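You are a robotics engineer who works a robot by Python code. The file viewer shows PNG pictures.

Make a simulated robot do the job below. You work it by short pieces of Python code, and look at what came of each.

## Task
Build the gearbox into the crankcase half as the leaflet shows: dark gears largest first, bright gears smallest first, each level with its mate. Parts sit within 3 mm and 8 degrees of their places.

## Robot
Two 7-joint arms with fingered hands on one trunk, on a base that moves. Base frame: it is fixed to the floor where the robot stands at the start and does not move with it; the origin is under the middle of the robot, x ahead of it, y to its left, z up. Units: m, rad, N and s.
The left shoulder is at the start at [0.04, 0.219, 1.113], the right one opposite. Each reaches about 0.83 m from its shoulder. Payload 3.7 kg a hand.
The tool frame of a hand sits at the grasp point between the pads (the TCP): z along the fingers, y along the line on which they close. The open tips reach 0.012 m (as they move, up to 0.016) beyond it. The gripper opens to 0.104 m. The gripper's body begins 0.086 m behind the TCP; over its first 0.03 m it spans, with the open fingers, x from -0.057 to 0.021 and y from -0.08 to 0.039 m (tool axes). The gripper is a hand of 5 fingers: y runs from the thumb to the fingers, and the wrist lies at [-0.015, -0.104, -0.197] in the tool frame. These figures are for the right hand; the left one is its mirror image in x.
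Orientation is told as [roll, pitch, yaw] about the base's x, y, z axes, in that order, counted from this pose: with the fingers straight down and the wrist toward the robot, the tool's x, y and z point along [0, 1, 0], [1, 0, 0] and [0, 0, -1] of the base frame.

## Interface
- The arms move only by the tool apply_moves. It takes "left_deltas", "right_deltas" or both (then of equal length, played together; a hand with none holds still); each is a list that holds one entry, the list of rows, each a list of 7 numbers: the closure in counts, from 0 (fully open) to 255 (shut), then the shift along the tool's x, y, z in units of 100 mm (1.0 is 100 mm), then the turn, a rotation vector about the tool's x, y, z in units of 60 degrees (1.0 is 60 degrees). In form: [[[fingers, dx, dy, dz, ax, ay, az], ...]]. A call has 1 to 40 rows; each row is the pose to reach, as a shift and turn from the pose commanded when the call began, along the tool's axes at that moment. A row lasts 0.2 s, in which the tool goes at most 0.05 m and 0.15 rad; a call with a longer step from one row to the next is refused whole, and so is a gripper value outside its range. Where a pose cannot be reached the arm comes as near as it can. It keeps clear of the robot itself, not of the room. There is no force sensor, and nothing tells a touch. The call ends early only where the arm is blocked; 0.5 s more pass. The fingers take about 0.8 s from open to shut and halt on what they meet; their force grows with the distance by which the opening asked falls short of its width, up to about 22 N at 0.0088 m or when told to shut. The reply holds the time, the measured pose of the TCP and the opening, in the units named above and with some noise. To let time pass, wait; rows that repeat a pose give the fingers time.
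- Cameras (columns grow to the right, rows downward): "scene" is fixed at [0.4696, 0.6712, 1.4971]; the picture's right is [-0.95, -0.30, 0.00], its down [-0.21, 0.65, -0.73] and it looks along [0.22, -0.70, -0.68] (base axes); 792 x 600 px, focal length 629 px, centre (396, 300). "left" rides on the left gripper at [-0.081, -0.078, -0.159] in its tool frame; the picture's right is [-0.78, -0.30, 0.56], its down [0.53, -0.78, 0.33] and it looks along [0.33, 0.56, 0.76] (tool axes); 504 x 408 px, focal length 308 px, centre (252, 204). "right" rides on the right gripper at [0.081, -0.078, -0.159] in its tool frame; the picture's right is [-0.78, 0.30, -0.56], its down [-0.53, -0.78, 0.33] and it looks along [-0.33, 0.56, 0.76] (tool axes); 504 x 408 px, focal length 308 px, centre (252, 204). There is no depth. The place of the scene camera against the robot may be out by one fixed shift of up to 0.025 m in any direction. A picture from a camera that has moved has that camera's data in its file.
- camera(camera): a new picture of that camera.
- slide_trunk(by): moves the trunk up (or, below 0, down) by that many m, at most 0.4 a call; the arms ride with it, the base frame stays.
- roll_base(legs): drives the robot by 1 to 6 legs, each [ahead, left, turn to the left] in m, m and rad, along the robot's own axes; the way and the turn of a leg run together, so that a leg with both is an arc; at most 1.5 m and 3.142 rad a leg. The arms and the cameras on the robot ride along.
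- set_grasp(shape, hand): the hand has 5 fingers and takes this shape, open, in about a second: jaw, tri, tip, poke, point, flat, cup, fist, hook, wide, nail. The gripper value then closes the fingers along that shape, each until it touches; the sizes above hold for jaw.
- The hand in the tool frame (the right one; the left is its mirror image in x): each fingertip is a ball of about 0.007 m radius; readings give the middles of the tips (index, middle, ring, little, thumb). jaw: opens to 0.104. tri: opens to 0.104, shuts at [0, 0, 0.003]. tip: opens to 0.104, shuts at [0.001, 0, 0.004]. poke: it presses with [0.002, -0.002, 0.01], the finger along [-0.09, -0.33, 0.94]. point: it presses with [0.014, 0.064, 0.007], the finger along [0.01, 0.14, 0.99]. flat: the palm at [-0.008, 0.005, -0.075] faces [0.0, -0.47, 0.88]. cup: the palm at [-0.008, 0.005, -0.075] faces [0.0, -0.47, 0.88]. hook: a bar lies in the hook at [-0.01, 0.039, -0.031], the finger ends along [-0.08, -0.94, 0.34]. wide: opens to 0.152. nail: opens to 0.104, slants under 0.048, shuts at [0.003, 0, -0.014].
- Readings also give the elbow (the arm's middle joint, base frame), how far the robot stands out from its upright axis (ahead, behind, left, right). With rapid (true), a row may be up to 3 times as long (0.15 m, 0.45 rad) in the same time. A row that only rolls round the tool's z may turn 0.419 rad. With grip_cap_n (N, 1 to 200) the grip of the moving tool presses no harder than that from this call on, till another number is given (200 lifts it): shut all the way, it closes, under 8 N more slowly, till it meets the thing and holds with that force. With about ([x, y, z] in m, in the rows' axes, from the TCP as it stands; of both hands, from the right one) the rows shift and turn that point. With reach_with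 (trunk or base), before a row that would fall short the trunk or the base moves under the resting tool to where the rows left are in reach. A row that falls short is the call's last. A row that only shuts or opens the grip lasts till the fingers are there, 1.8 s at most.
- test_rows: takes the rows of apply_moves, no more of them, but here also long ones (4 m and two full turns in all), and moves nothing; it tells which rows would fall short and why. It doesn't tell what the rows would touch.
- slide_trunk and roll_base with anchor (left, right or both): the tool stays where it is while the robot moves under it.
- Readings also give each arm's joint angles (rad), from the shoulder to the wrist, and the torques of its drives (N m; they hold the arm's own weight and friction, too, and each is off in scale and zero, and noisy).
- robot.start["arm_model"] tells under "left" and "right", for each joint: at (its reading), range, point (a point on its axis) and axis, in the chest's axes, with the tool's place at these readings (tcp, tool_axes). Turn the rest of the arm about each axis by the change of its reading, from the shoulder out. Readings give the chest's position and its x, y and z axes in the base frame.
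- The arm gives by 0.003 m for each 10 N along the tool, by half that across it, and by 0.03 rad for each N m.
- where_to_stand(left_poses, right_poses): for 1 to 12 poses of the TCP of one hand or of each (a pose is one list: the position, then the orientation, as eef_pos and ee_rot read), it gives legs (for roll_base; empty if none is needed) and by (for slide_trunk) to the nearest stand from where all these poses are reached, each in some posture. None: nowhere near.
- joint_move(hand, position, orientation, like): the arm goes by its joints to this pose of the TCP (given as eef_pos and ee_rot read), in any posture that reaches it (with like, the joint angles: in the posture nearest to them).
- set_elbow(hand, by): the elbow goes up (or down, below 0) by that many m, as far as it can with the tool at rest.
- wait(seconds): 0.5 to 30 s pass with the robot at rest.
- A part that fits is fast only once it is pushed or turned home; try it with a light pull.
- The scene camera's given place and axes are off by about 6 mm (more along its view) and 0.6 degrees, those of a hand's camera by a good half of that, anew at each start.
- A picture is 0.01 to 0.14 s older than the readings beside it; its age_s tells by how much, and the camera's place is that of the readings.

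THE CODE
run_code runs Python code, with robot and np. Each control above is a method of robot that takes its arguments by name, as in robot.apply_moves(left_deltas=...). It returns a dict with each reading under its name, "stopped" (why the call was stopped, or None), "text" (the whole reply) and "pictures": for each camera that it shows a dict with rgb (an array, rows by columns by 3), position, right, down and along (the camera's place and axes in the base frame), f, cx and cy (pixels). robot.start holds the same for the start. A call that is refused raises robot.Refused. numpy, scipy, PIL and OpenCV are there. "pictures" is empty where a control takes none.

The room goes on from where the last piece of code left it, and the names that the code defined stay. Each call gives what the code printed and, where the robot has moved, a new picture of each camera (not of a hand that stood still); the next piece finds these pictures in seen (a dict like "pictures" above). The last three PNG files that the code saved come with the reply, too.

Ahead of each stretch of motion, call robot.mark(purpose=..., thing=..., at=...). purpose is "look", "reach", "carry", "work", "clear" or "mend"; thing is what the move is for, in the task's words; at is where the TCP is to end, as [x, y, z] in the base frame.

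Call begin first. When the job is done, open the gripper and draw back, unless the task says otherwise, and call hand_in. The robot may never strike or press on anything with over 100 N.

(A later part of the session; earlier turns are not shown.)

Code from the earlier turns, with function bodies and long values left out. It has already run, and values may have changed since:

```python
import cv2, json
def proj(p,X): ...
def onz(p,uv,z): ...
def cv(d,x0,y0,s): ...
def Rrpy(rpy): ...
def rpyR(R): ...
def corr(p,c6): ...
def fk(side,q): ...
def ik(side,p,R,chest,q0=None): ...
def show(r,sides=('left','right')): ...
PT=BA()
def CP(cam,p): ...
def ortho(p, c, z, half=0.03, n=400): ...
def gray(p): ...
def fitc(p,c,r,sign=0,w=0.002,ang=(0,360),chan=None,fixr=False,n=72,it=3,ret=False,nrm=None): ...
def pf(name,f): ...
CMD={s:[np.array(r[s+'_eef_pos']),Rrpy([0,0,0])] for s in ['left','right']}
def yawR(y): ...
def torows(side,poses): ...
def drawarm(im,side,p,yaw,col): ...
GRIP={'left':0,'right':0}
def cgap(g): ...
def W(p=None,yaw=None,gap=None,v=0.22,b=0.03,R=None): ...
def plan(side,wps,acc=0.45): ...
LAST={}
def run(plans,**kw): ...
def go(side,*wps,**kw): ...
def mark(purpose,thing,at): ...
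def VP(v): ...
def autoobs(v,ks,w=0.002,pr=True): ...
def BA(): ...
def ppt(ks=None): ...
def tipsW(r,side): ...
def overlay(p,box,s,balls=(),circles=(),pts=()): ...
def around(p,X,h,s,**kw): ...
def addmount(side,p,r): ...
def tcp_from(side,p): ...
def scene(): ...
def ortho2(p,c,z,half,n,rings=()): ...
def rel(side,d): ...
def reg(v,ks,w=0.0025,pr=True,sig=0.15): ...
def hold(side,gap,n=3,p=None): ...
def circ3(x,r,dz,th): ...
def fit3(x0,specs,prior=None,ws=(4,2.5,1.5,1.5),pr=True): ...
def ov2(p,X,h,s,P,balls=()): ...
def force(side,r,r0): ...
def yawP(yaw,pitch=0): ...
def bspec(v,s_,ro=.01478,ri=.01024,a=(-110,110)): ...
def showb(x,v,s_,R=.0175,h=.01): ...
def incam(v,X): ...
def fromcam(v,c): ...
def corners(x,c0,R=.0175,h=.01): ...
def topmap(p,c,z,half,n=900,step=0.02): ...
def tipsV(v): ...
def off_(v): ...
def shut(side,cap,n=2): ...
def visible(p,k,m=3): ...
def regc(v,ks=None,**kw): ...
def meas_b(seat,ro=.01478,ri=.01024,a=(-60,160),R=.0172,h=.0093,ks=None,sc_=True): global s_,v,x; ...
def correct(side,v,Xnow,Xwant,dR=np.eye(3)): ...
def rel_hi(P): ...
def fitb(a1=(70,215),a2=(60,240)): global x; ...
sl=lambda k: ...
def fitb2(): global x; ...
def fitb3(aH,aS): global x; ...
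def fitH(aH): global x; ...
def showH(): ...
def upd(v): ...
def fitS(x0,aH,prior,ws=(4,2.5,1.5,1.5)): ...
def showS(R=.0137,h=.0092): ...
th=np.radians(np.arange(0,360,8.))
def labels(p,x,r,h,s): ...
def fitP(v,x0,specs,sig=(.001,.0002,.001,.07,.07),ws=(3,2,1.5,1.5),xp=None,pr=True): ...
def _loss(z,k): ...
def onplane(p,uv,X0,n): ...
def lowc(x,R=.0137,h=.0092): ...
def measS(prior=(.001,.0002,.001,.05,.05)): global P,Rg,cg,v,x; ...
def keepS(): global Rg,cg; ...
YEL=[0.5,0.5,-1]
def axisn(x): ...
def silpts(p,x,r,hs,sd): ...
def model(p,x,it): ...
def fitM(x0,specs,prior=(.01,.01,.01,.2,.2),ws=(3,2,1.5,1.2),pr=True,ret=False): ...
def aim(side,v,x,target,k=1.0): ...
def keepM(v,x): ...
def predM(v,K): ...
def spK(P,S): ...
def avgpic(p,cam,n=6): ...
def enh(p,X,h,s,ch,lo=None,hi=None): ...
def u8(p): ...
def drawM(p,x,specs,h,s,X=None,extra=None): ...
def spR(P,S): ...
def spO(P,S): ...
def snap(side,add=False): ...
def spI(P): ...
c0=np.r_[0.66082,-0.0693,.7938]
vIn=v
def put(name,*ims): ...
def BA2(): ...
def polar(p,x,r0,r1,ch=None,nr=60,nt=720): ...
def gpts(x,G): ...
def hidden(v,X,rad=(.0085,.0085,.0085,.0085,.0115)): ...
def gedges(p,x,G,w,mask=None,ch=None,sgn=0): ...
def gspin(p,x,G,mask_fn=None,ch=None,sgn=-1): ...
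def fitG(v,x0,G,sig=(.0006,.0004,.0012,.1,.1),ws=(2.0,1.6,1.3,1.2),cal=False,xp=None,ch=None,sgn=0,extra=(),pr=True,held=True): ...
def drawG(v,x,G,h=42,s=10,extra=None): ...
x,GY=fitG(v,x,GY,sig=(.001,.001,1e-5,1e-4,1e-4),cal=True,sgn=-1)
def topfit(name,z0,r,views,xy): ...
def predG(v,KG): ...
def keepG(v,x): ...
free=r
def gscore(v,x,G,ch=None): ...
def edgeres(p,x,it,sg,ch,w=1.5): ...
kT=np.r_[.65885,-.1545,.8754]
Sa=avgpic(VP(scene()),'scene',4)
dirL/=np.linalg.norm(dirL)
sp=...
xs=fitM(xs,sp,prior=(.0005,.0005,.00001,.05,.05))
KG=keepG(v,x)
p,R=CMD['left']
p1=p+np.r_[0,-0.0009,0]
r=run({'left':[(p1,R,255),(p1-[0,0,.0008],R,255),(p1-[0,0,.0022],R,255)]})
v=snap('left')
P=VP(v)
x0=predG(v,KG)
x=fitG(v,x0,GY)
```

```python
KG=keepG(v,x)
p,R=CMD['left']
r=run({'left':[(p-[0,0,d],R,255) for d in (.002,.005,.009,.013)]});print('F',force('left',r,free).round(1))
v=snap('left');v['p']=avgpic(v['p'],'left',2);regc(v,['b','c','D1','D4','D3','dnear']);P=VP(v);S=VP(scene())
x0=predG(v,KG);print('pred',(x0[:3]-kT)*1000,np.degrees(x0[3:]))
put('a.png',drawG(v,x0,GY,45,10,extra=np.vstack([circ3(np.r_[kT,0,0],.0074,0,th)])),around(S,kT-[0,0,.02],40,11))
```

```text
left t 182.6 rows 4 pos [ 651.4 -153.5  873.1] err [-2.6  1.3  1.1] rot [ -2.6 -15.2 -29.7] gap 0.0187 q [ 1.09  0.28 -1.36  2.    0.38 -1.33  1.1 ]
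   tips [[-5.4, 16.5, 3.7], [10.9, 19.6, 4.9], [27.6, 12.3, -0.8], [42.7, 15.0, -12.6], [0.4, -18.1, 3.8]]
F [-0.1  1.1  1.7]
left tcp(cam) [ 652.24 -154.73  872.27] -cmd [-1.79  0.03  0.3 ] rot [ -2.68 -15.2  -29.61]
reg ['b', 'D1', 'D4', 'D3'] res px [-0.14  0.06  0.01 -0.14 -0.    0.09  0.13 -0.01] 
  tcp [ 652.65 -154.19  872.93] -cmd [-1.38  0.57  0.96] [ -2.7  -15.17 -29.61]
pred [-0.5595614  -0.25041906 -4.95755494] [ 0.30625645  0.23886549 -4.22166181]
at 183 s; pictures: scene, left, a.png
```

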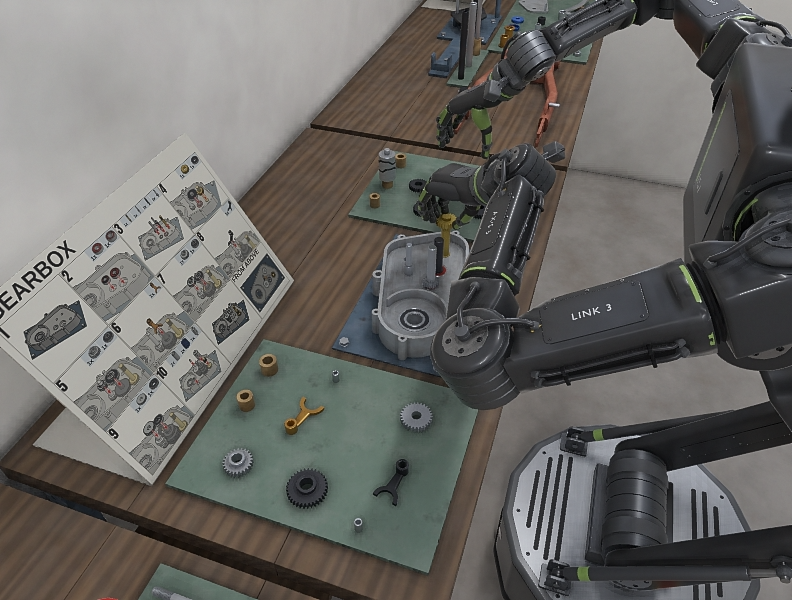

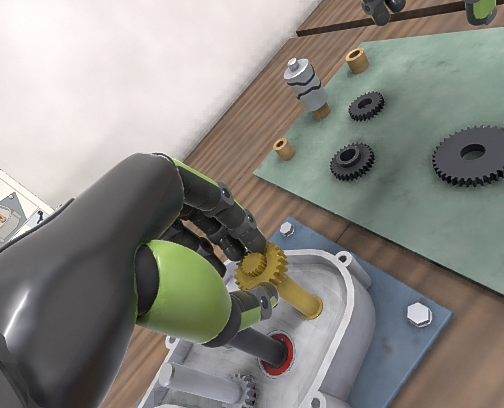

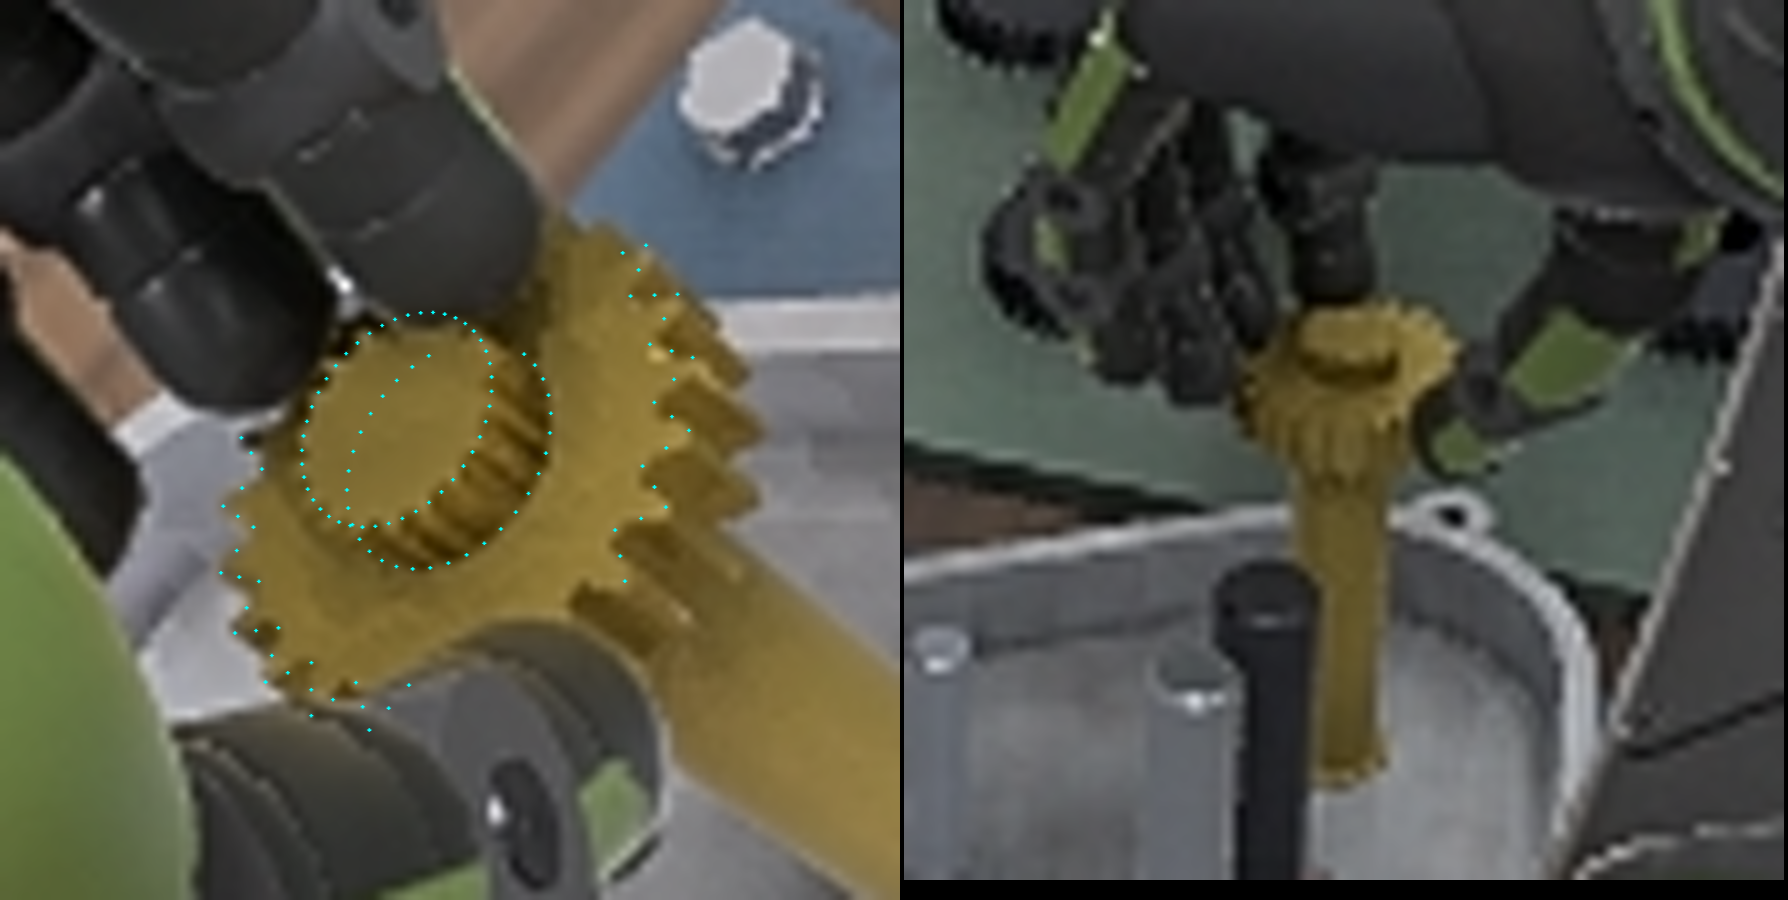

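```python
p,R=CMD['left'];p=p+np.r_[0.0005,0.0002,0]
r=go('left',W(p-[0,0,.034],v=0.05));print('F',force('left',r,free).round(1))
v=snap('left');regc(v,['b','D1','D4','D3']);put('b.png',around(VP(v),kT-[0,0,.04],70,6))
p,R=CMD['left'];c=cgap(0.04)
mark('clear','yellow gear',p+np.r_[0,0,0.06])
r=run({'left':[(p,R,c)]})
r=go('left',W(p+[0,0,.062],v=0.12))
v=snap('left');v['p']=avgpic(v['p'],'left',2);regc(v,['b','c','D1','D4','D3']);P=VP(v);S=VP(scene())
x=np.r_[kT[:2],.7936+.0113,0,0,0];x[5]=gspin(P,x,GY)
put('a.png',drawG(v,x,GY,45,10),ov2(S,x[:3],30,15,circ3(x,.018,0,th)))
```

```text
left t 183.6 rows 4 pos [ 653.3 -153.7  838.6] err [-1.2  0.9  0.6] rot [ -2.6 -15.2 -29.7] gap 0.0186 q [ 1.04  0.3  -1.41  1.96  0.31 -1.26  1.13]
   tips [[-5.4, 16.5, 3.7], [10.9, 19.6, 4.9], [27.6, 12.3, -0.8], [42.7, 15.0, -12.6], [0.4, -18.1, 3.8]]
F [ 1.8 -1.  -0.4]
left tcp(cam) [ 653.77 -152.85  837.89] -cmd [-0.77  1.72 -0.08] rot [ -2.75 -15.06 -29.58]
reg ['b', 'D1', 'D4', 'D3'] res px [-0.03  0.01 -0.02 -0.01 -0.06  0.11  0.17 -0.14] 
  tcp [ 653.88 -154.14  837.99] -cmd [-0.65  0.42  0.02] [ -2.81 -15.06 -29.65]
left t 184.8 rows 1 pos [ 653.  -153.8  838.5] err [-1.5  0.8  0.5] rot [ -2.6 -15.2 -29.7] gap 0.0399 q [ 1.04  0.3  -1.41  1.96  0.31 -1.26  1.13]
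   tips [[-6.3, 27.3, 4.2], [10.5, 27.5, 4.1], [26.8, 27.2, -0.3], [42.6, 29.0, -12.4], [0.8, -28.7, 2.5]]
left t 186.1 rows 4 pos [ 653.2 -152.   900.7] err [-1.3  2.6  0.7] rot [ -2.6 -15.2 -29.7] gap 0.0398 q [ 1.14  0.28 -1.31  2.02  0.45 -1.38  1.09]
   tips [[-6.3, 27.3, 4.2], [10.5, 27.5, 4.1], [26.8, 27.2, -0.3], [41.8, 28.7, -12.3], [0.3, -28.2, 3.8]]
left tcp(cam) [ 653.85 -152.15  900.56] -cmd [-0.68  2.42  0.59] rot [ -2.79 -15.31 -29.65]
reg ['b', 'D1', 'D4', 'D3'] res px [-0.04 -0.06 -0.01 -0.08 -0.03  0.12  0.15  0.06] 
  tcp [ 653.55 -152.86  899.56] -cmd [-0.98  1.71 -0.4 ] [ -2.88 -15.13 -29.65]
at 186 s; pictures: scene, left, b.png, a.png
```

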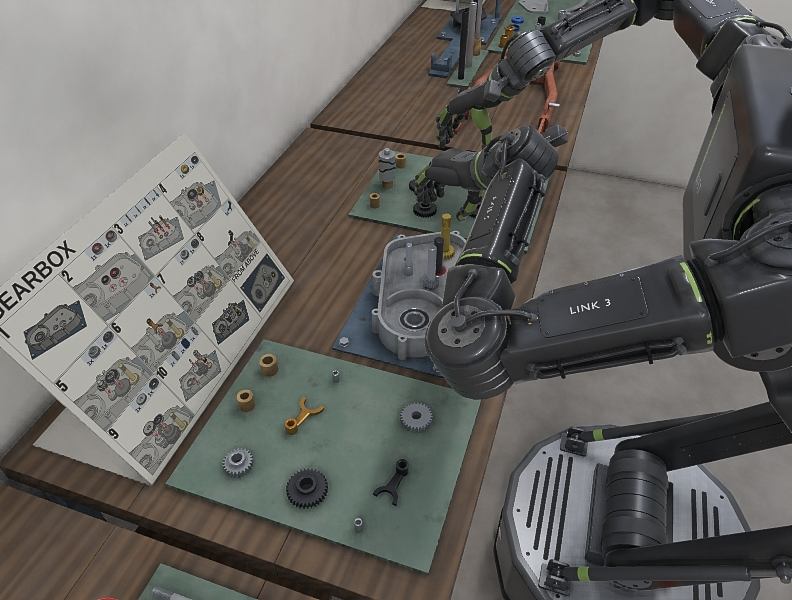

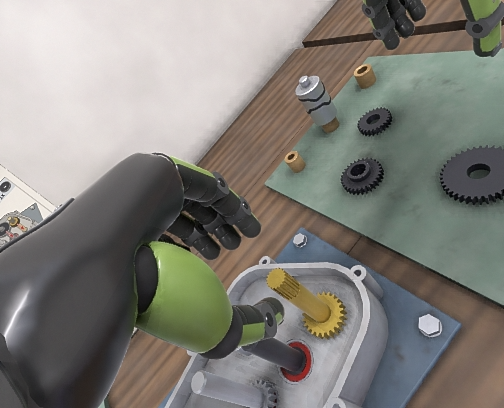

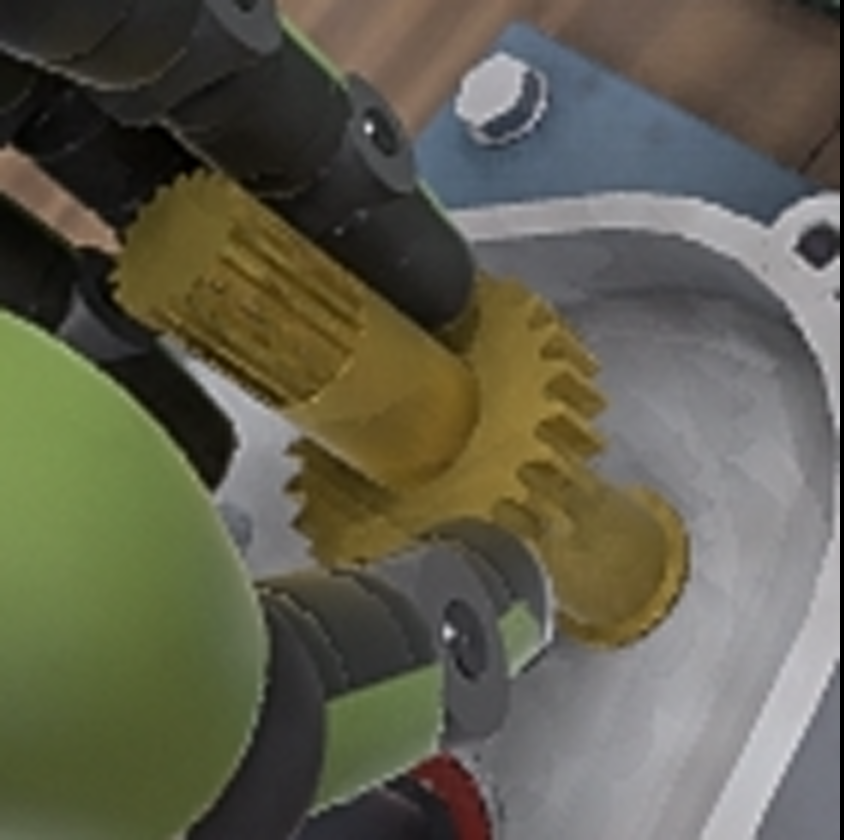

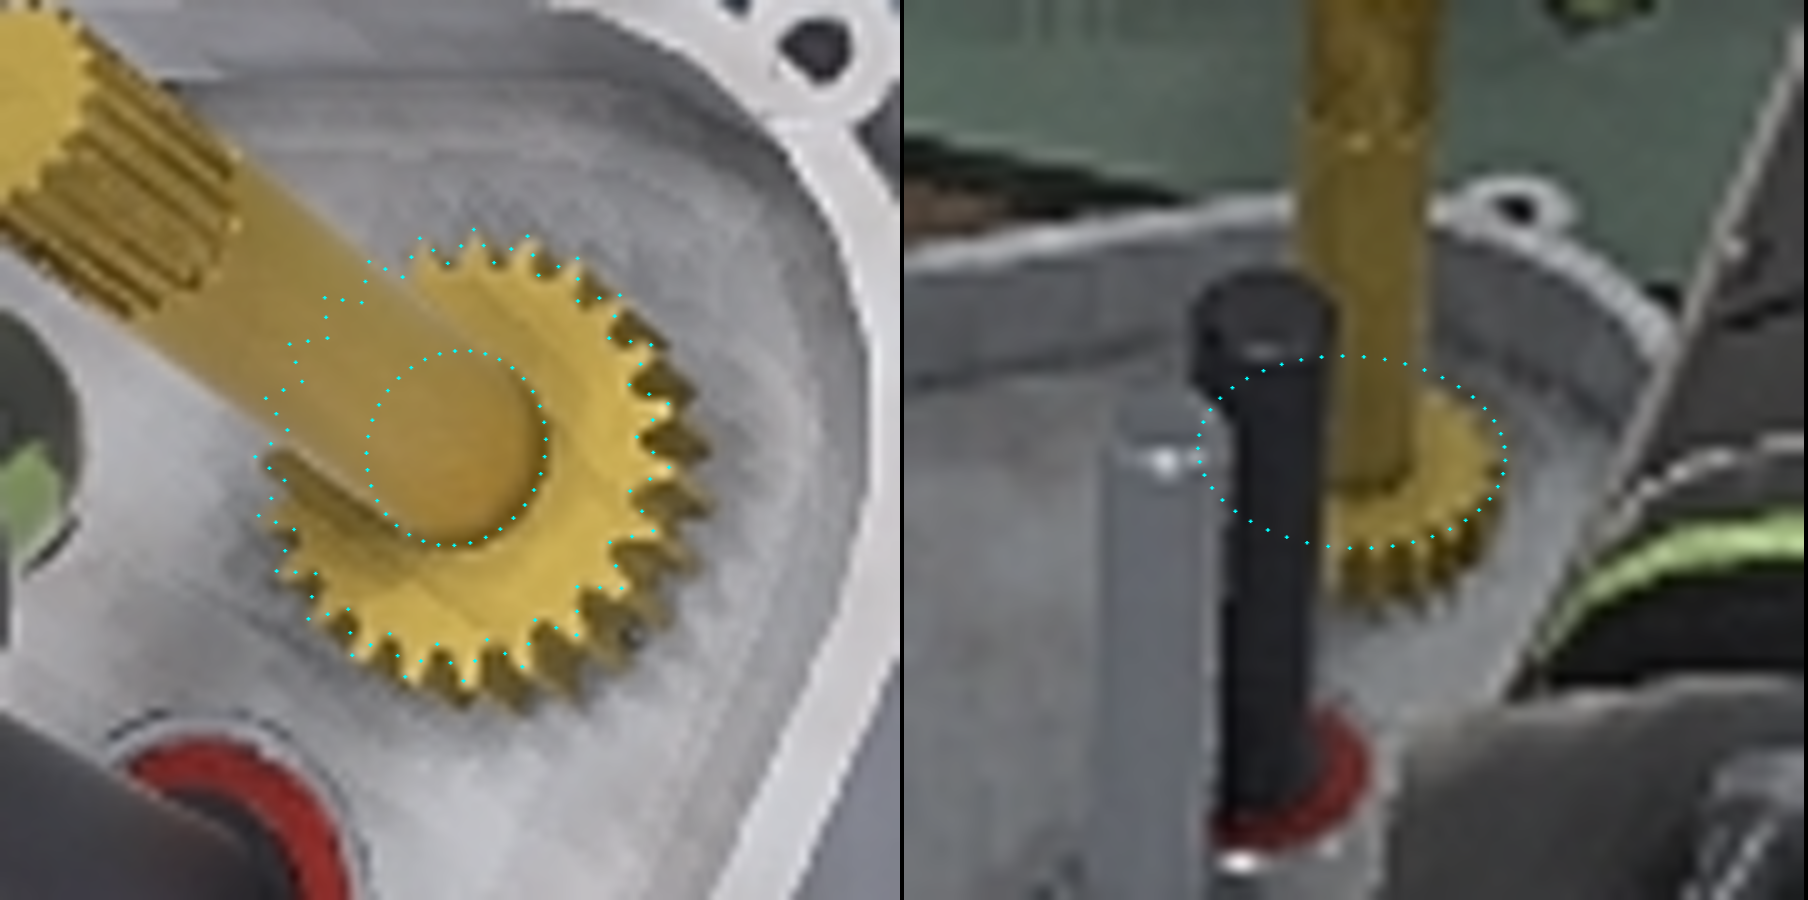

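```python
RD=yawP(-9,-1.5)
preD=np.r_[(PT['D1']-RD@np.r_[-0.0025,0.0006,0])[:2]-np.r_[0.0005,0],0.806]
R2=yawR(-32)
preL=np.r_[(PT['D2']-R2@np.r_[-0.002,-0.0005,0])[:2]-np.r_[-0.0012,0.002],0.812]
pL=plan('left',[W((0.655,-0.12,0.92),v=0.2,b=0.02),W((0.675,0.08,0.915),R=yawP(-31,-5),v=0.25,b=0.05),W((0.705,0.30,0.85),R=R2,v=0.25,b=0.035),W(preL,v=0.14)])
pR=plan('right',[W(preD+np.r_[0.004,-0.006,0.016],R=RD,gap=0.066,v=0.15,b=0.015),W(preD,v=0.1)])
pR=[(CMD['right'][0],CMD['right'][1],GRIP['right'])]*3+pR
mark('reach','largest dark gear',np.r_[preD[:2],0.780])
r=run({'left':pL,'right':pR})
vl=snap('left');v=snap('right');S=VP(scene())
reg(v,['D1','D3','D4']);P=VP(v)
print('D1 in tool',(v['R2'].T@(PT['D1']-v['t2'])*1000).round(1))
I,rr,t=polar(P,np.r_[PT['D1'],0,0],.022,.034)
Fq=np.abs(np.fft.rfft(I,axis=1));N=Fq[:,10:60].sum(0).argmax()+10;print('teeth',N,'amp by r',[(float(round(a*1000,1)),int(b)) for a,b in zip(rr[::4],Fq[::4,N]/10)])
put('a.png',around(P,PT['D1'],70,6,circles=[(PT['D1'],.0083)]))
```

```text
left t 190.0 rows 14 pos [712.7 334.1 812.4] err [-0.7  1.3  0.4] rot [ -0.1  -0.2 -31.8] gap 0.0398 q [ 0.95  1.26 -1.11  1.55  1.64 -0.82 -0.41]
   tips [[-6.3, 27.3, 4.2], [10.5, 27.5, 4.1], [26.8, 27.2, -0.3], [41.8, 28.7, -12.3], [0.3, -28.2, 3.8]]
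right t 190.0 rows 14 pos [ 632.7 -330.9  806.1] err [0.1 0.8 0.1] rot [-0.1 -1.4 -8.9] gap 0.0662 q [ 1.66  1.17 -2.13  2.25  0.56 -1.09  1.6 ]
   tips [[6.1, 40.4, 3.9], [-10.6, 40.9, 4.1], [-26.8, 39.6, -0.3], [-41.9, 41.3, -11.5], [-0.2, -41.8, 3.1]]
left tcp(cam) [711.87 335.1  811.74] -cmd [-1.48  2.29 -0.26] rot [ -0.08  -0.16 -31.75]
right tcp(cam) [ 632.88 -329.75  806.42] -cmd [0.26 1.99 0.42] rot [-0.   -1.35 -8.9 ]
reg ['D1', 'D3'] res px [-0.01 -0.05  0.02  0.08] 
  tcp [ 632.41 -330.88  805.83] -cmd [-0.2   0.87 -0.17] [-0.08 -1.28 -9.  ]
D1 in tool [-3.2  0.9 25.6]
teeth 36 amp by r [(22.0, 1), (22.8, 8), (23.6, 3), (24.4, 4), (25.3, 8), (26.1, 48), (26.9, 258), (27.7, 480), (28.5, 508), (29.3, 287), (30.1, 92), (30.9, 47), (31.8, 31), (32.6, 22), (33.4, 32)]
at 190 s; pictures: scene, right, left, a.png
```

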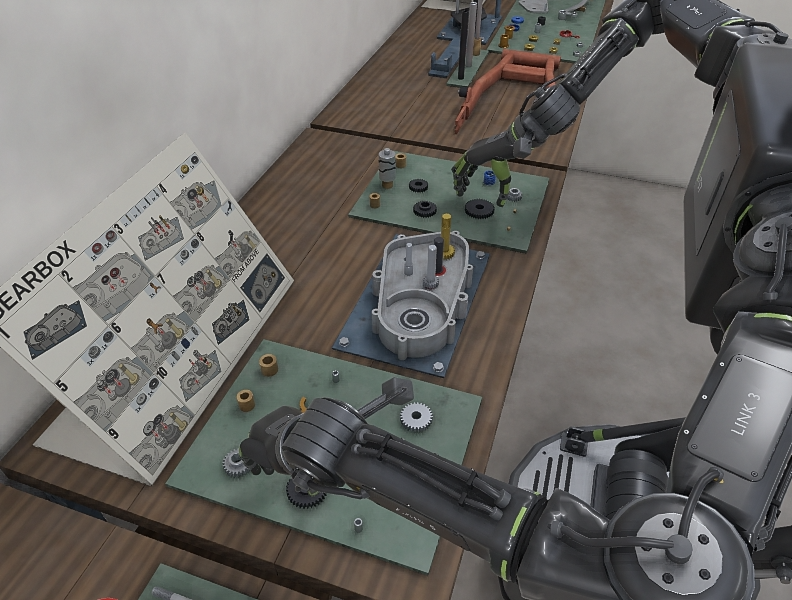

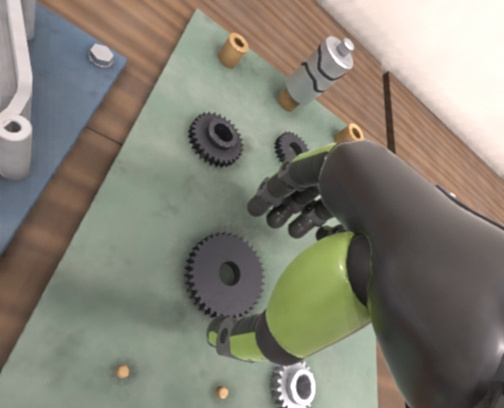

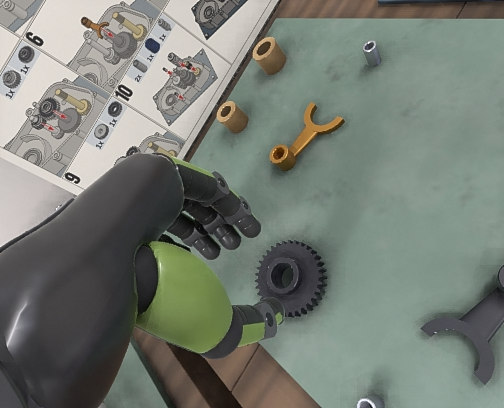

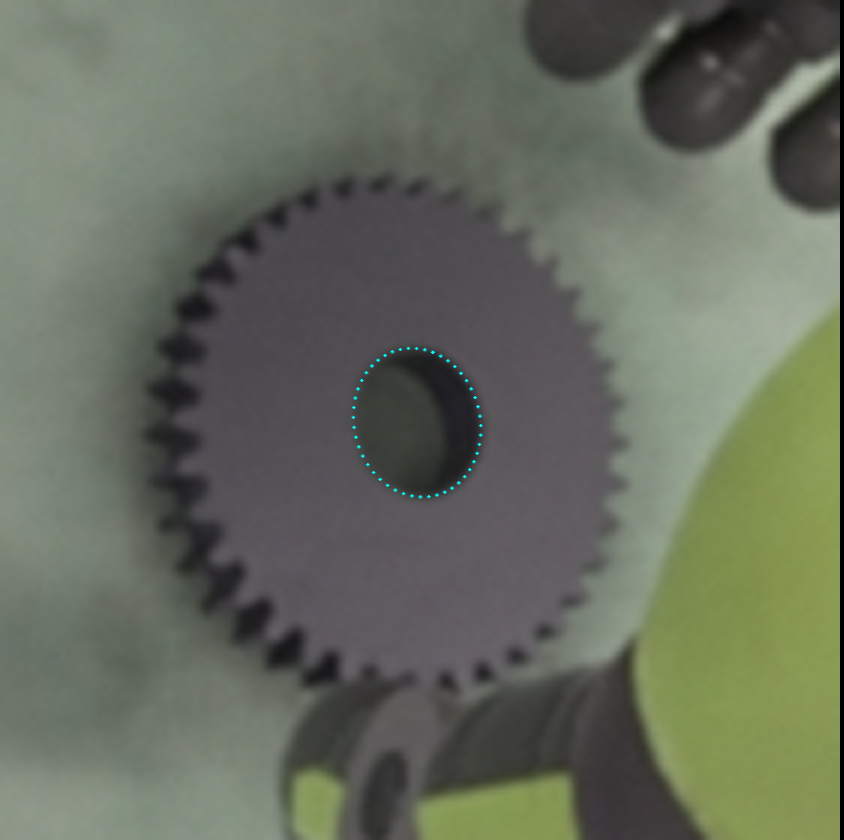

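```python
vD2pre=vl;vD1a=v
RD=yawP(-9,-0.5)
want=np.r_[(PT['D1']-RD@np.r_[-0.0025,0.0006,0])[:2],0.7798]
p=want-np.r_[0.0001,0.0008,-0.0002];fr0=LAST['r']
r=go('right',W(p,R=RD,v=0.06));print('F',force('right',r,fr0).round(1))
v=snap('right');v['p']=avgpic(v['p'],'right',3);reg(v,['D1','D3','c']);P=VP(v)
print('D1 in tool',(v['R2'].T@(PT['D1']-v['t2'])*1000).round(1),'tips z',(tipsV(v)[:,2]*1000-771.05).round(1))
GD1=dict(N=36,rt=.0295,rr=.0265,a=1.4,rb=.0083,t=.0093)
x=np.r_[PT['D1'],0,0,0]
def gspin2(v,x,G,held=True):
    best=[]
    for s in np.arange(8)/8*2*np.pi/G['N']:
        y=np.array(x,float);y[5]=s;best.append((gscore(v,y,G),s))
    return max(best)[1]
x[5]=gspin2(v,x,GD1)
x,GD1=fitG(v,x,GD1,sig=(.001,.001,1e-5,1e-4,1e-4),cal=True);print(GD1)
put('a.png',drawG(v,x,GD1,65,7))
```

```text
right t 191.0 rows 3 pos [ 632.  -332.2  780. ] err [-1.   0.3  0. ] rot [ 0.2 -0.5 -8.9] gap 0.0662 q [ 1.59  1.15 -2.13  2.2   0.5  -1.05  1.63]
   tips [[6.1, 40.4, 3.9], [-10.6, 40.9, 4.1], [-26.8, 39.6, -0.3], [-41.9, 41.3, -11.5], [-0.2, -41.8, 3.1]]
F [ 0.8  0.2 -1.4]
right tcp(cam) [ 632.79 -331.81  782.38] -cmd [-0.23  0.74  2.38] rot [ 0.13 -0.45 -8.9 ]
reg ['D1', 'D3', 'c'] res px [ 0.01 -0.21  0.    0.51 -0.   -0.02] 
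  tcp [ 631.86 -331.49  781.23] -cmd [-1.16  1.06  1.23] [ 0.33 -0.01 -9.19]
D1 in tool [-2.6  1.9  0.9] tips z [ 6.3  6.  10.3 21.5  7.1]
c [ 633.03 -334.02  780.28] tilt [-0.  0.] spin 7.2 moved in tool [ 0.24 -0.33  0.  ] res ['0.05/0.19/22', '-0.08/0.21/22', '-0.00/0.50/50', '0.00/0.34/36']
{'N': 36, 'rt': np.float64(0.02931135566107443), 'rr': np.float64(0.026706190705812736), 'a': np.float64(1.608966052530108), 'rb': np.float64(0.008352645863903236), 't': 0.0093}
at 191 s; pictures: scene, right, a.png
```

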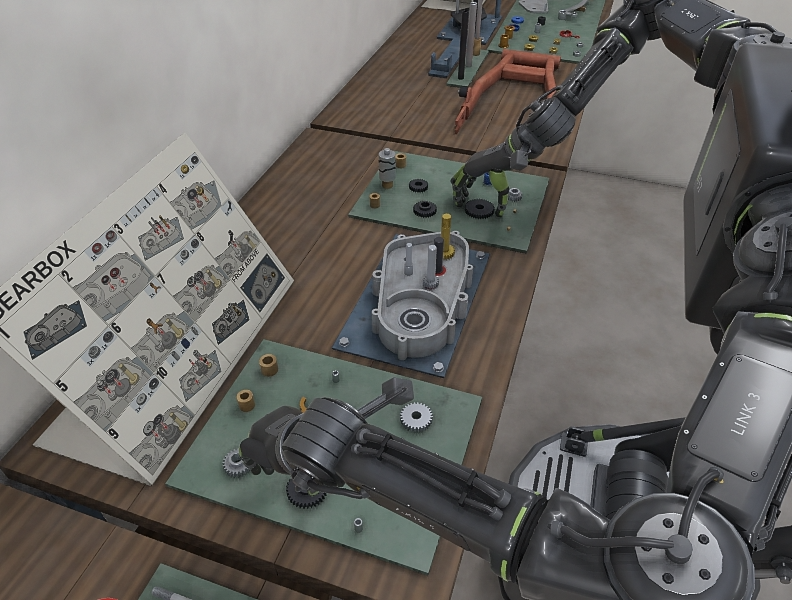

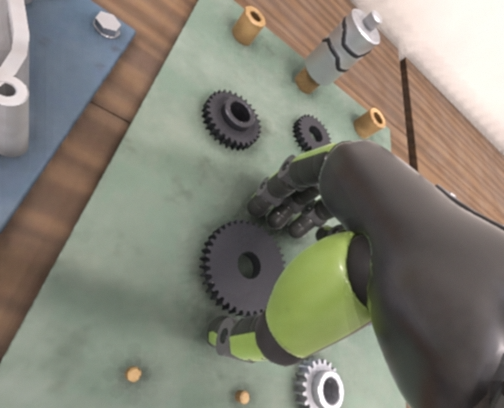

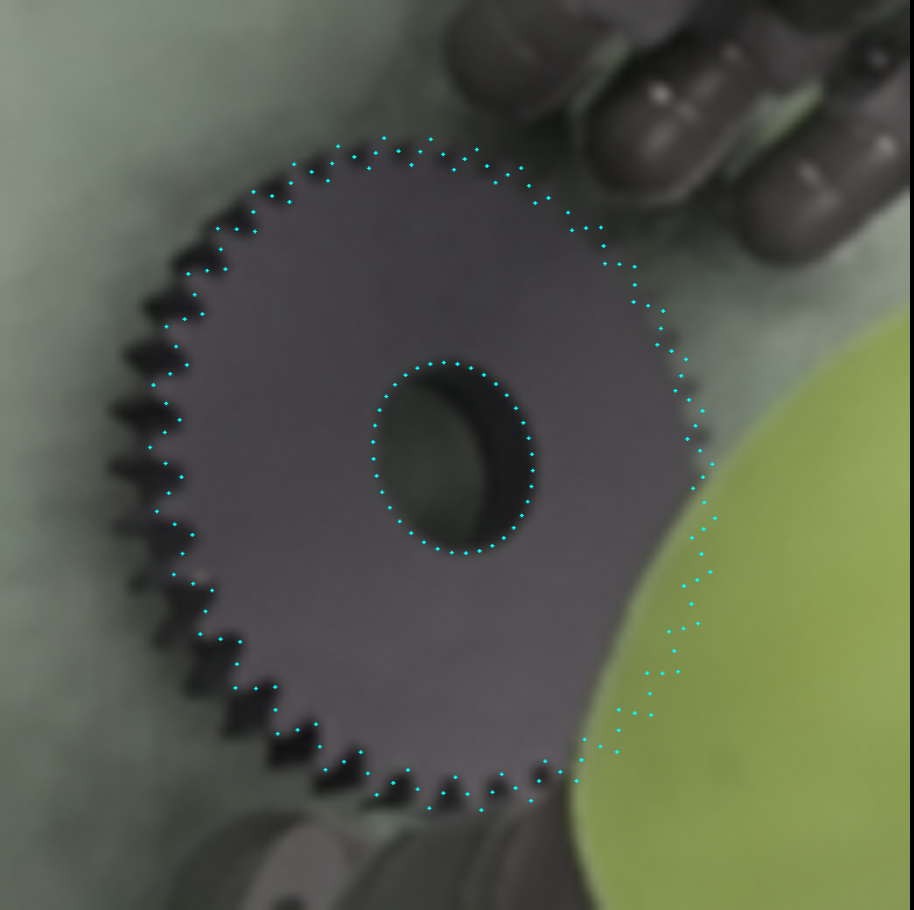

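```python
print([ (robot.camera(camera='right')['pictures']['right']['position']*1000).round(1).tolist() for _ in range(3)])
_hid=hidden
def hidden(v,X,rad=(.0085,.0085,.0085,.0085,.0115)):
    out=_hid(v,X,rad);P=VP(v);im=P['rgb'].astype(np.float32)
    g=((im[...,1]-im[...,2]>35)&(im[...,1]-im[...,0]>4)).astype(np.uint8);g=cv2.dilate(cv2.morphologyEx(g,cv2.MORPH_OPEN,np.ones((5,5))),np.ones((7,7)))
    U=proj(P,X).astype(int);return out|(g[np.clip(U[:,1],0,407),np.clip(U[:,0],0,503)]>0)
v['obs']={};v['dp']=np.zeros(6)
reg(v,['D1','D3','D4','B2']);P=VP(v)
print('D1 in tool',(v['R2'].T@(PT['D1']-v['t2'])*1000).round(1),'tips z',(tipsV(v)[:,2]*1000-771.05).round(1))
put('a.png',*[around(u8(P),PT[k],14,11,pts=[PT[k]]) for k in ['FR','peg','D4','B2','drumtop']])
```

```text
[[567.9, -238.8, 941.7], [567.9, -238.8, 941.7], [567.9, -238.8, 941.7]]
reg ['D1', 'D3', 'D4', 'B2'] res px [-0.06  0.04  0.07  0.13  0.01 -0.1  -0.03 -0.04] 
  tcp [ 632.53 -332.29  779.89] -cmd [-0.49  0.26 -0.11] [ 0.18 -0.42 -8.93]
D1 in tool [-1.9  1.1 -0.4] tips z [ 5.3  5.   9.3 20.5  5.4]
at 191 s; pictures: a.png
```

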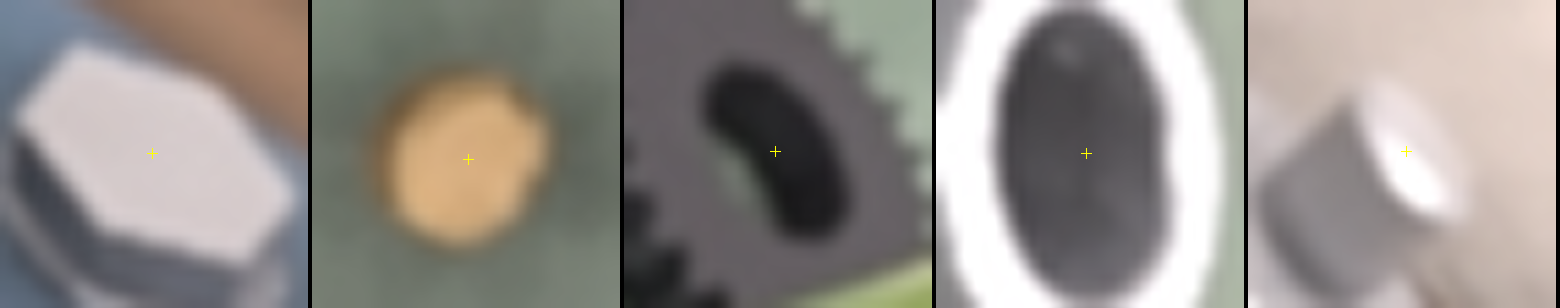

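```python
x=np.r_[PT['D1'],0,0,x[5]]
x,GD1=fitG(v,x,GD1,sig=(.001,.001,1e-5,1e-4,1e-4),cal=True);print(GD1)
p=rel('right',[0,0,-0.0004]);R=CMD['right'][1]
r=run({'right':[(p,R,cgap(0.058)),(p,R,255),(p,R,255),(p,R,255)]},grip_cap_n=8);print('F',force('right',r,fr0).round(1))
v=snap('right');v['p']=avgpic(v['p'],'right',3);reg(v,['D3','D4','B2']);P=VP(v)
x=fitG(v,x,GD1,sig=(.003,.003,.0003,.03,.03));print('in tool',(v['R2'].T@(x[:3]-v['t2'])*1000).round(1),'tips z',(tipsV(v)[:,2]*1000-771.05).round(1))
put('a.png',drawG(v,x,GD1,65,7))
```

```text
c [ 633.24 -333.98  780.28] tilt [-0.  0.] spin 7.8 moved in tool [ 0.31 -0.13  0.  ] res ['0.02/0.21/21', '0.05/0.18/22', '-0.00/0.61/49', '0.03/0.36/36']
{'N': 36, 'rt': np.float64(0.02909257721867364), 'rr': np.float64(0.026489535030020165), 'a': np.float64(1.5679988354593881), 'rb': np.float64(0.008291998228297619), 't': 0.0093}
right t 192.4 rows 4 pos [ 631.9 -332.   779.6] err [-1.1  0.5 -0. ] rot [ 0.3 -0.4 -8.9] gap 0.0472 q [ 1.59  1.15 -2.13  2.2   0.5  -1.05  1.63]
   tips [[5.5, 30.4, 3.8], [-10.6, 31.3, 3.9], [-26.9, 25.0, 0.3], [-42.1, 26.7, -11.6], [-0.3, -31.7, 2.6]]
F [ 0.7  0.7 -0.2]
right tcp(cam) [ 632.61 -331.67  781.95] -cmd [-0.41  0.88  2.35] rot [ 0.15 -0.38 -8.95]
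reg ['D3', 'D4', 'B2'] res px [ 0.03  0.16  0.02 -0.12 -0.06 -0.01] 
  tcp [ 632.34 -332.23  779.36] -cmd [-0.68  0.31 -0.24] [ 0.2  -0.34 -9.  ]
c [ 633.84 -334.35  780.32] tilt [-1.4  1. ] spin 7.9 moved in tool [-0.27  0.65 -0.04] res ['-0.05/0.24/13', '-0.05/0.18/13', '0.05/0.22/27', '0.00/0.12/36']
in tool [-1.8  1.8 -1. ] tips z [ 4.7  4.6  8.1 19.9  5.5]
at 192 s; pictures: scene, right, a.png
```

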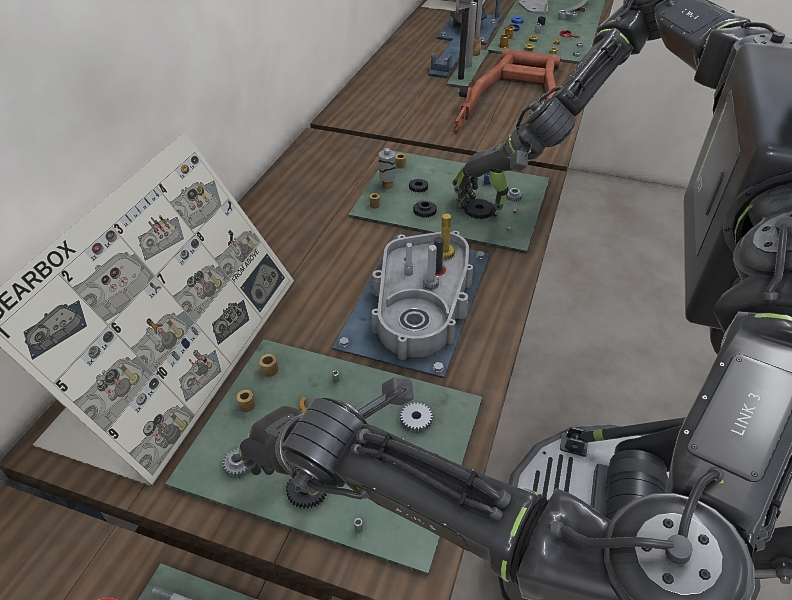

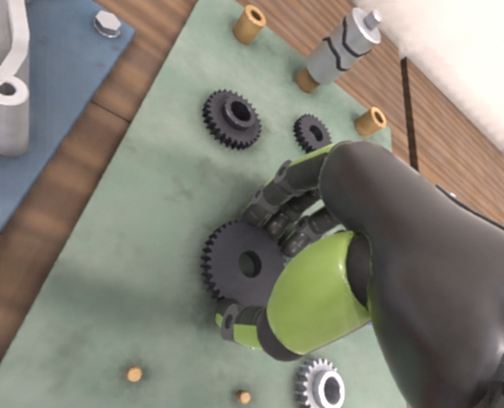

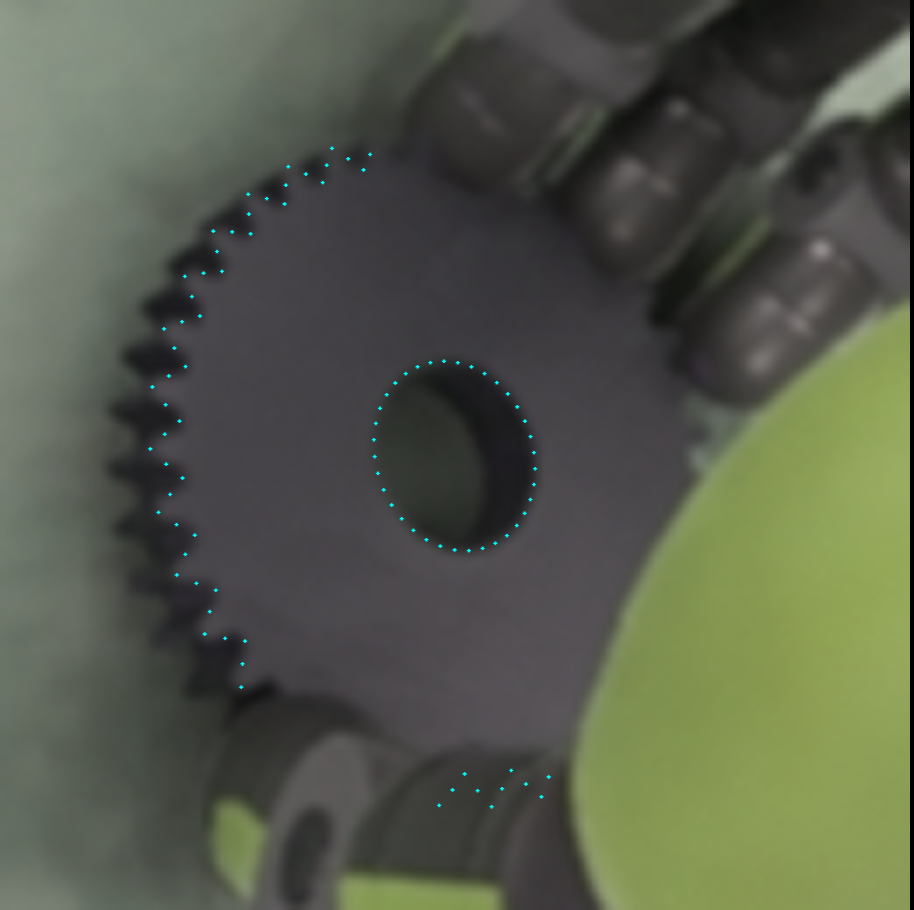

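```python
x[3:5]=0;KG=keepG(v,x);vD1g=v
tg=np.r_[PT['boutR'][:2]+(v['t2']-x[:3])[:2],0.89]
mark('carry','largest dark gear',np.r_[tg[:2],0.82])
p,R=CMD['right']
r=run({'right':[(p,R,255)]+[(p+[0,0,d],R,255) for d in (.002,.006,.010)]})
v=snap('right');v['p']=avgpic(v['p'],'right',3);reg(v,['D3','D4','B2']);P=VP(v)
x0=predG(v,KG);x=fitG(v,x0,GD1,sig=(.001,.001,.002,.1,.1))
put('a.png',drawG(v,x,GD1,65,7))
```

```text
right t 193.7 rows 4 pos [ 633.1 -332.5  789.1] err [ 0.1  0.  -0.5] rot [ 0.3 -0.5 -8.9] gap 0.0473 q [ 1.62  1.15 -2.14  2.21  0.52 -1.06  1.62]
   tips [[5.5, 30.4, 3.8], [-10.6, 31.3, 3.9], [-26.9, 25.0, 0.3], [-42.1, 26.7, -11.6], [-0.5, -30.9, 2.4]]
right tcp(cam) [ 632.66 -332.65  789.17] -cmd [-0.36 -0.1  -0.43] rot [ 0.12 -0.52 -8.9 ]
reg ['D4', 'B2'] res px [-0.01  0.01 -0.01 -0.  ] 
  tcp [ 632.56 -332.15  788.57] -cmd [-0.46  0.4  -1.03] [ 0.19 -0.48 -8.9 ]
c [ 633.89 -334.29  789.66] tilt [-1.5  1.7] spin 8.3 moved in tool [-0.04 -0.16 -0.13] res ['-0.14/0.23/13', '-0.06/0.27/13', '0.08/0.26/27', '-0.10/0.14/36']
at 194 s; pictures: scene, right, a.png
```

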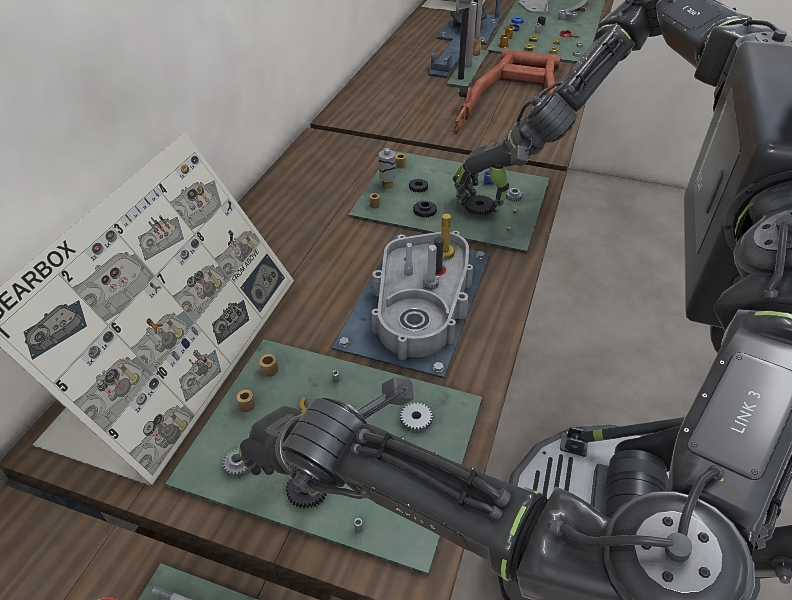

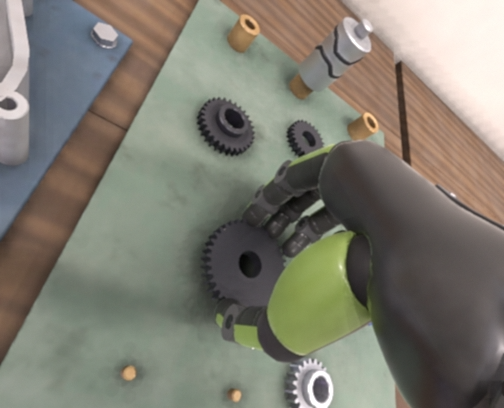

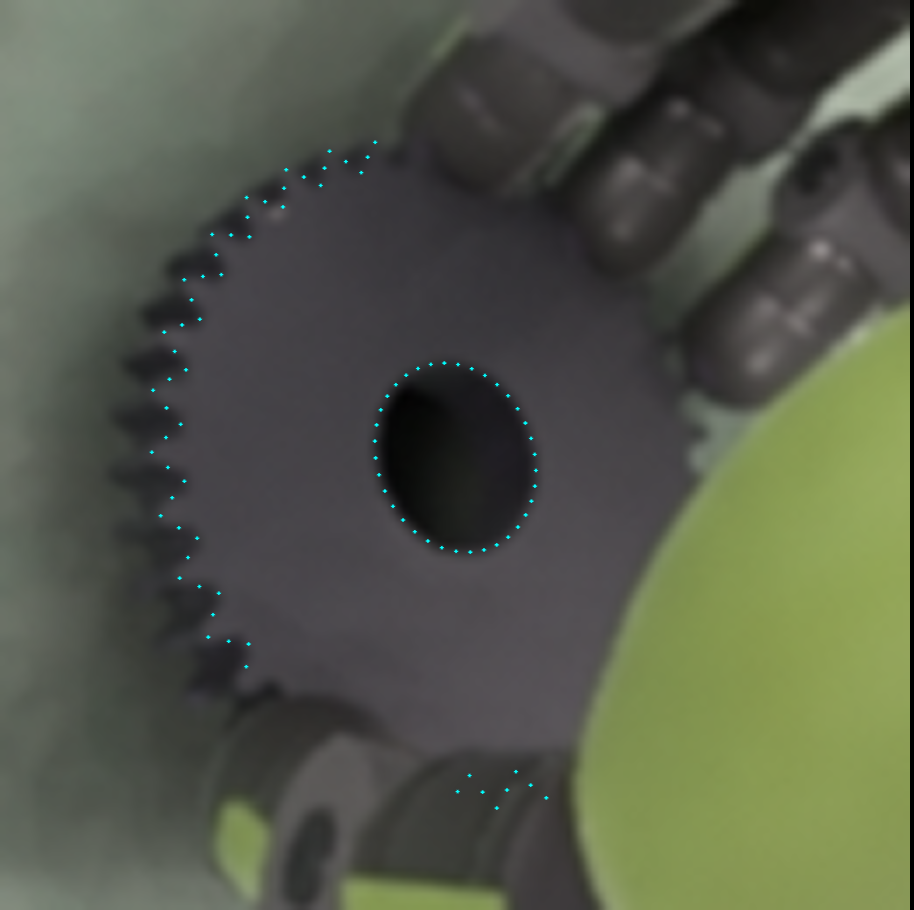

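```python
x[3:5]-=np.radians([-1.4,1.0]);KG=keepG(v,x)
S=avgpic(VP(scene()),'scene',3)
Pi=VP(vIn)
oT=topfit('out',.8605,.0069,[(Pi,(0,360),None,0),(S,(0,360),None,0)],PT['boutR'][:2])
iT=topfit('in',.874,.0056,[(Pi,(0,360),None,0),(S,(0,360),None,-1)],c0[:2])
put('a.png',*[around(u8(p),X,18,9,circles=[(X,r_)]) for p,X,r_ in ((Pi,oT,.007),(S,oT,.007),(Pi,iT,.0056),(S,iT,.0056))])
```

```text
out [ 658.21 -108.78] d 16.4 e 0.11
   out [ 658.84 -107.14] d 15.8 e 0.23
out [ 659.25 -109.27  858.8 ] [array([-0., -0.]), array([0.1, 0. ])]
   in [659.96 -69.41] d 11.5 e 0.24
   in [659.24 -68.13] d 12.8 e 0.38
in [659.82 -69.31 873.4 ] [array([0.6, 0.4]), array([-0.2, -0.2])]
at 194 s; pictures: a.png
```

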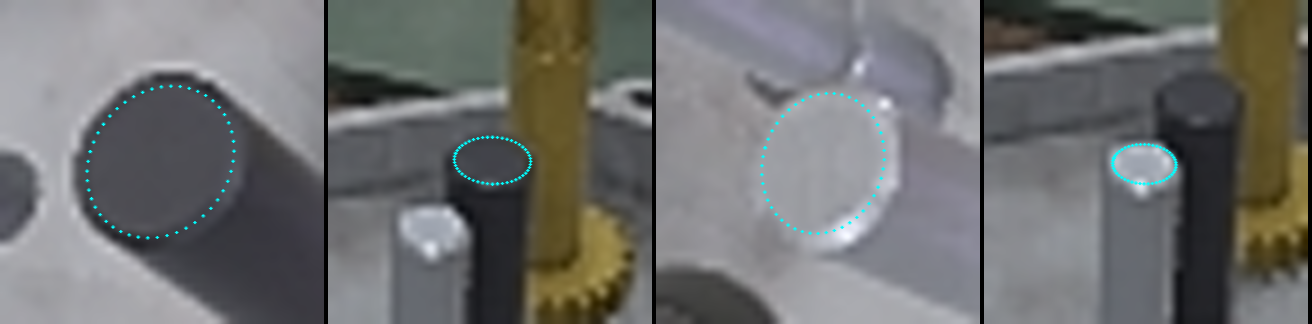

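```python
oT=np.r_[.6593,-.1093,.8598];iT=np.r_[.6599,-.0693,.8736];PT['oT']=oT;PT['iT']=iT
d=v['t2']-x[:3]
tg=np.r_[(oT+d)[:2]-np.r_[0.0007,0.0],0.887]
pl=plan('right',[W(rel('right',[0,0.002,0.03]),v=0.1,b=0.015),W((0.642,-0.27,0.898),v=0.18,b=0.05),W(tg+np.r_[0,-0.012,0.012],v=0.2,b=0.012),W(tg,v=0.08)])
print(len(pl),[np.round(q[0]*1000).tolist() for q in pl])
r=run({'right':pl});free=r
v=snap('right');v['p']=avgpic(v['p'],'right',3);regc(v,['dfar','dnear','f','crank','c']);P=VP(v);S=avgpic(VP(scene()),'scene',3)
x0=predG(v,KG);x=fitG(v,x0,GD1,sig=(.001,.001,.002,.1,.1));print('off',((x[:3]-oT)*1000).round(2))
put('a.png',drawG(v,x,GD1,65,7,extra=circ3(np.r_[oT,0,0],.007,0,th)),ov2(u8(S),x[:3]-[0,0,.015],35,13,np.vstack([circ3(x,.0083,0,th),circ3(x,.029,0,th),circ3(x,.029,-.0093,th),circ3(np.r_[oT,0,0],.007,0,th)])))
```

```text
10 [[633.0, -332.0, 802.0], [634.0, -326.0, 824.0], [637.0, -306.0, 851.0], [640.0, -283.0, 876.0], [644.0, -252.0, 894.0], [648.0, -215.0, 898.0], [651.0, -177.0, 899.0], [655.0, -140.0, 899.0], [657.0, -115.0, 894.0], [657.0, -107.0, 887.0]]
right t 196.2 rows 10 pos [ 656.9 -107.3  888.6] err [-0.4 -0.1  1.6] rot [ 0.2 -0.5 -8.9] gap 0.0 q [ 1.76  0.42 -1.88  2.07  0.97 -1.47  1.91]
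   tips [[7.6, 4.6, 4.0], [-10.8, 5.4, 3.2], [-26.9, 4.2, -0.2], [-43.4, 4.7, -11.8], [0.7, -4.5, 3.3]]
right tcp(cam) [ 656.7  -106.55  888.01] -cmd [-0.56  0.61  1.01] rot [ 0.13 -0.4  -9.05]
reg ['dfar', 'dnear', 'f', 'c'] res px [ 0.04  0.03 -0.09 -0.   -0.03  0.05  0.1  -0.08] 
  tcp [ 656.86 -106.28  888.03] -cmd [-0.41  0.88  1.03] [ 0.09 -0.38 -8.94]
c [ 658.7  -108.45  890.88] tilt [-2.5  0.6] spin 10.7 moved in tool [ 0.06  0.51 -1.77] res ['0.03/0.62/13', '-0.47/0.48/11', '0.08/0.70/27']
off [-0.6   0.85 31.08]
at 196 s; pictures: scene, right, a.png
```

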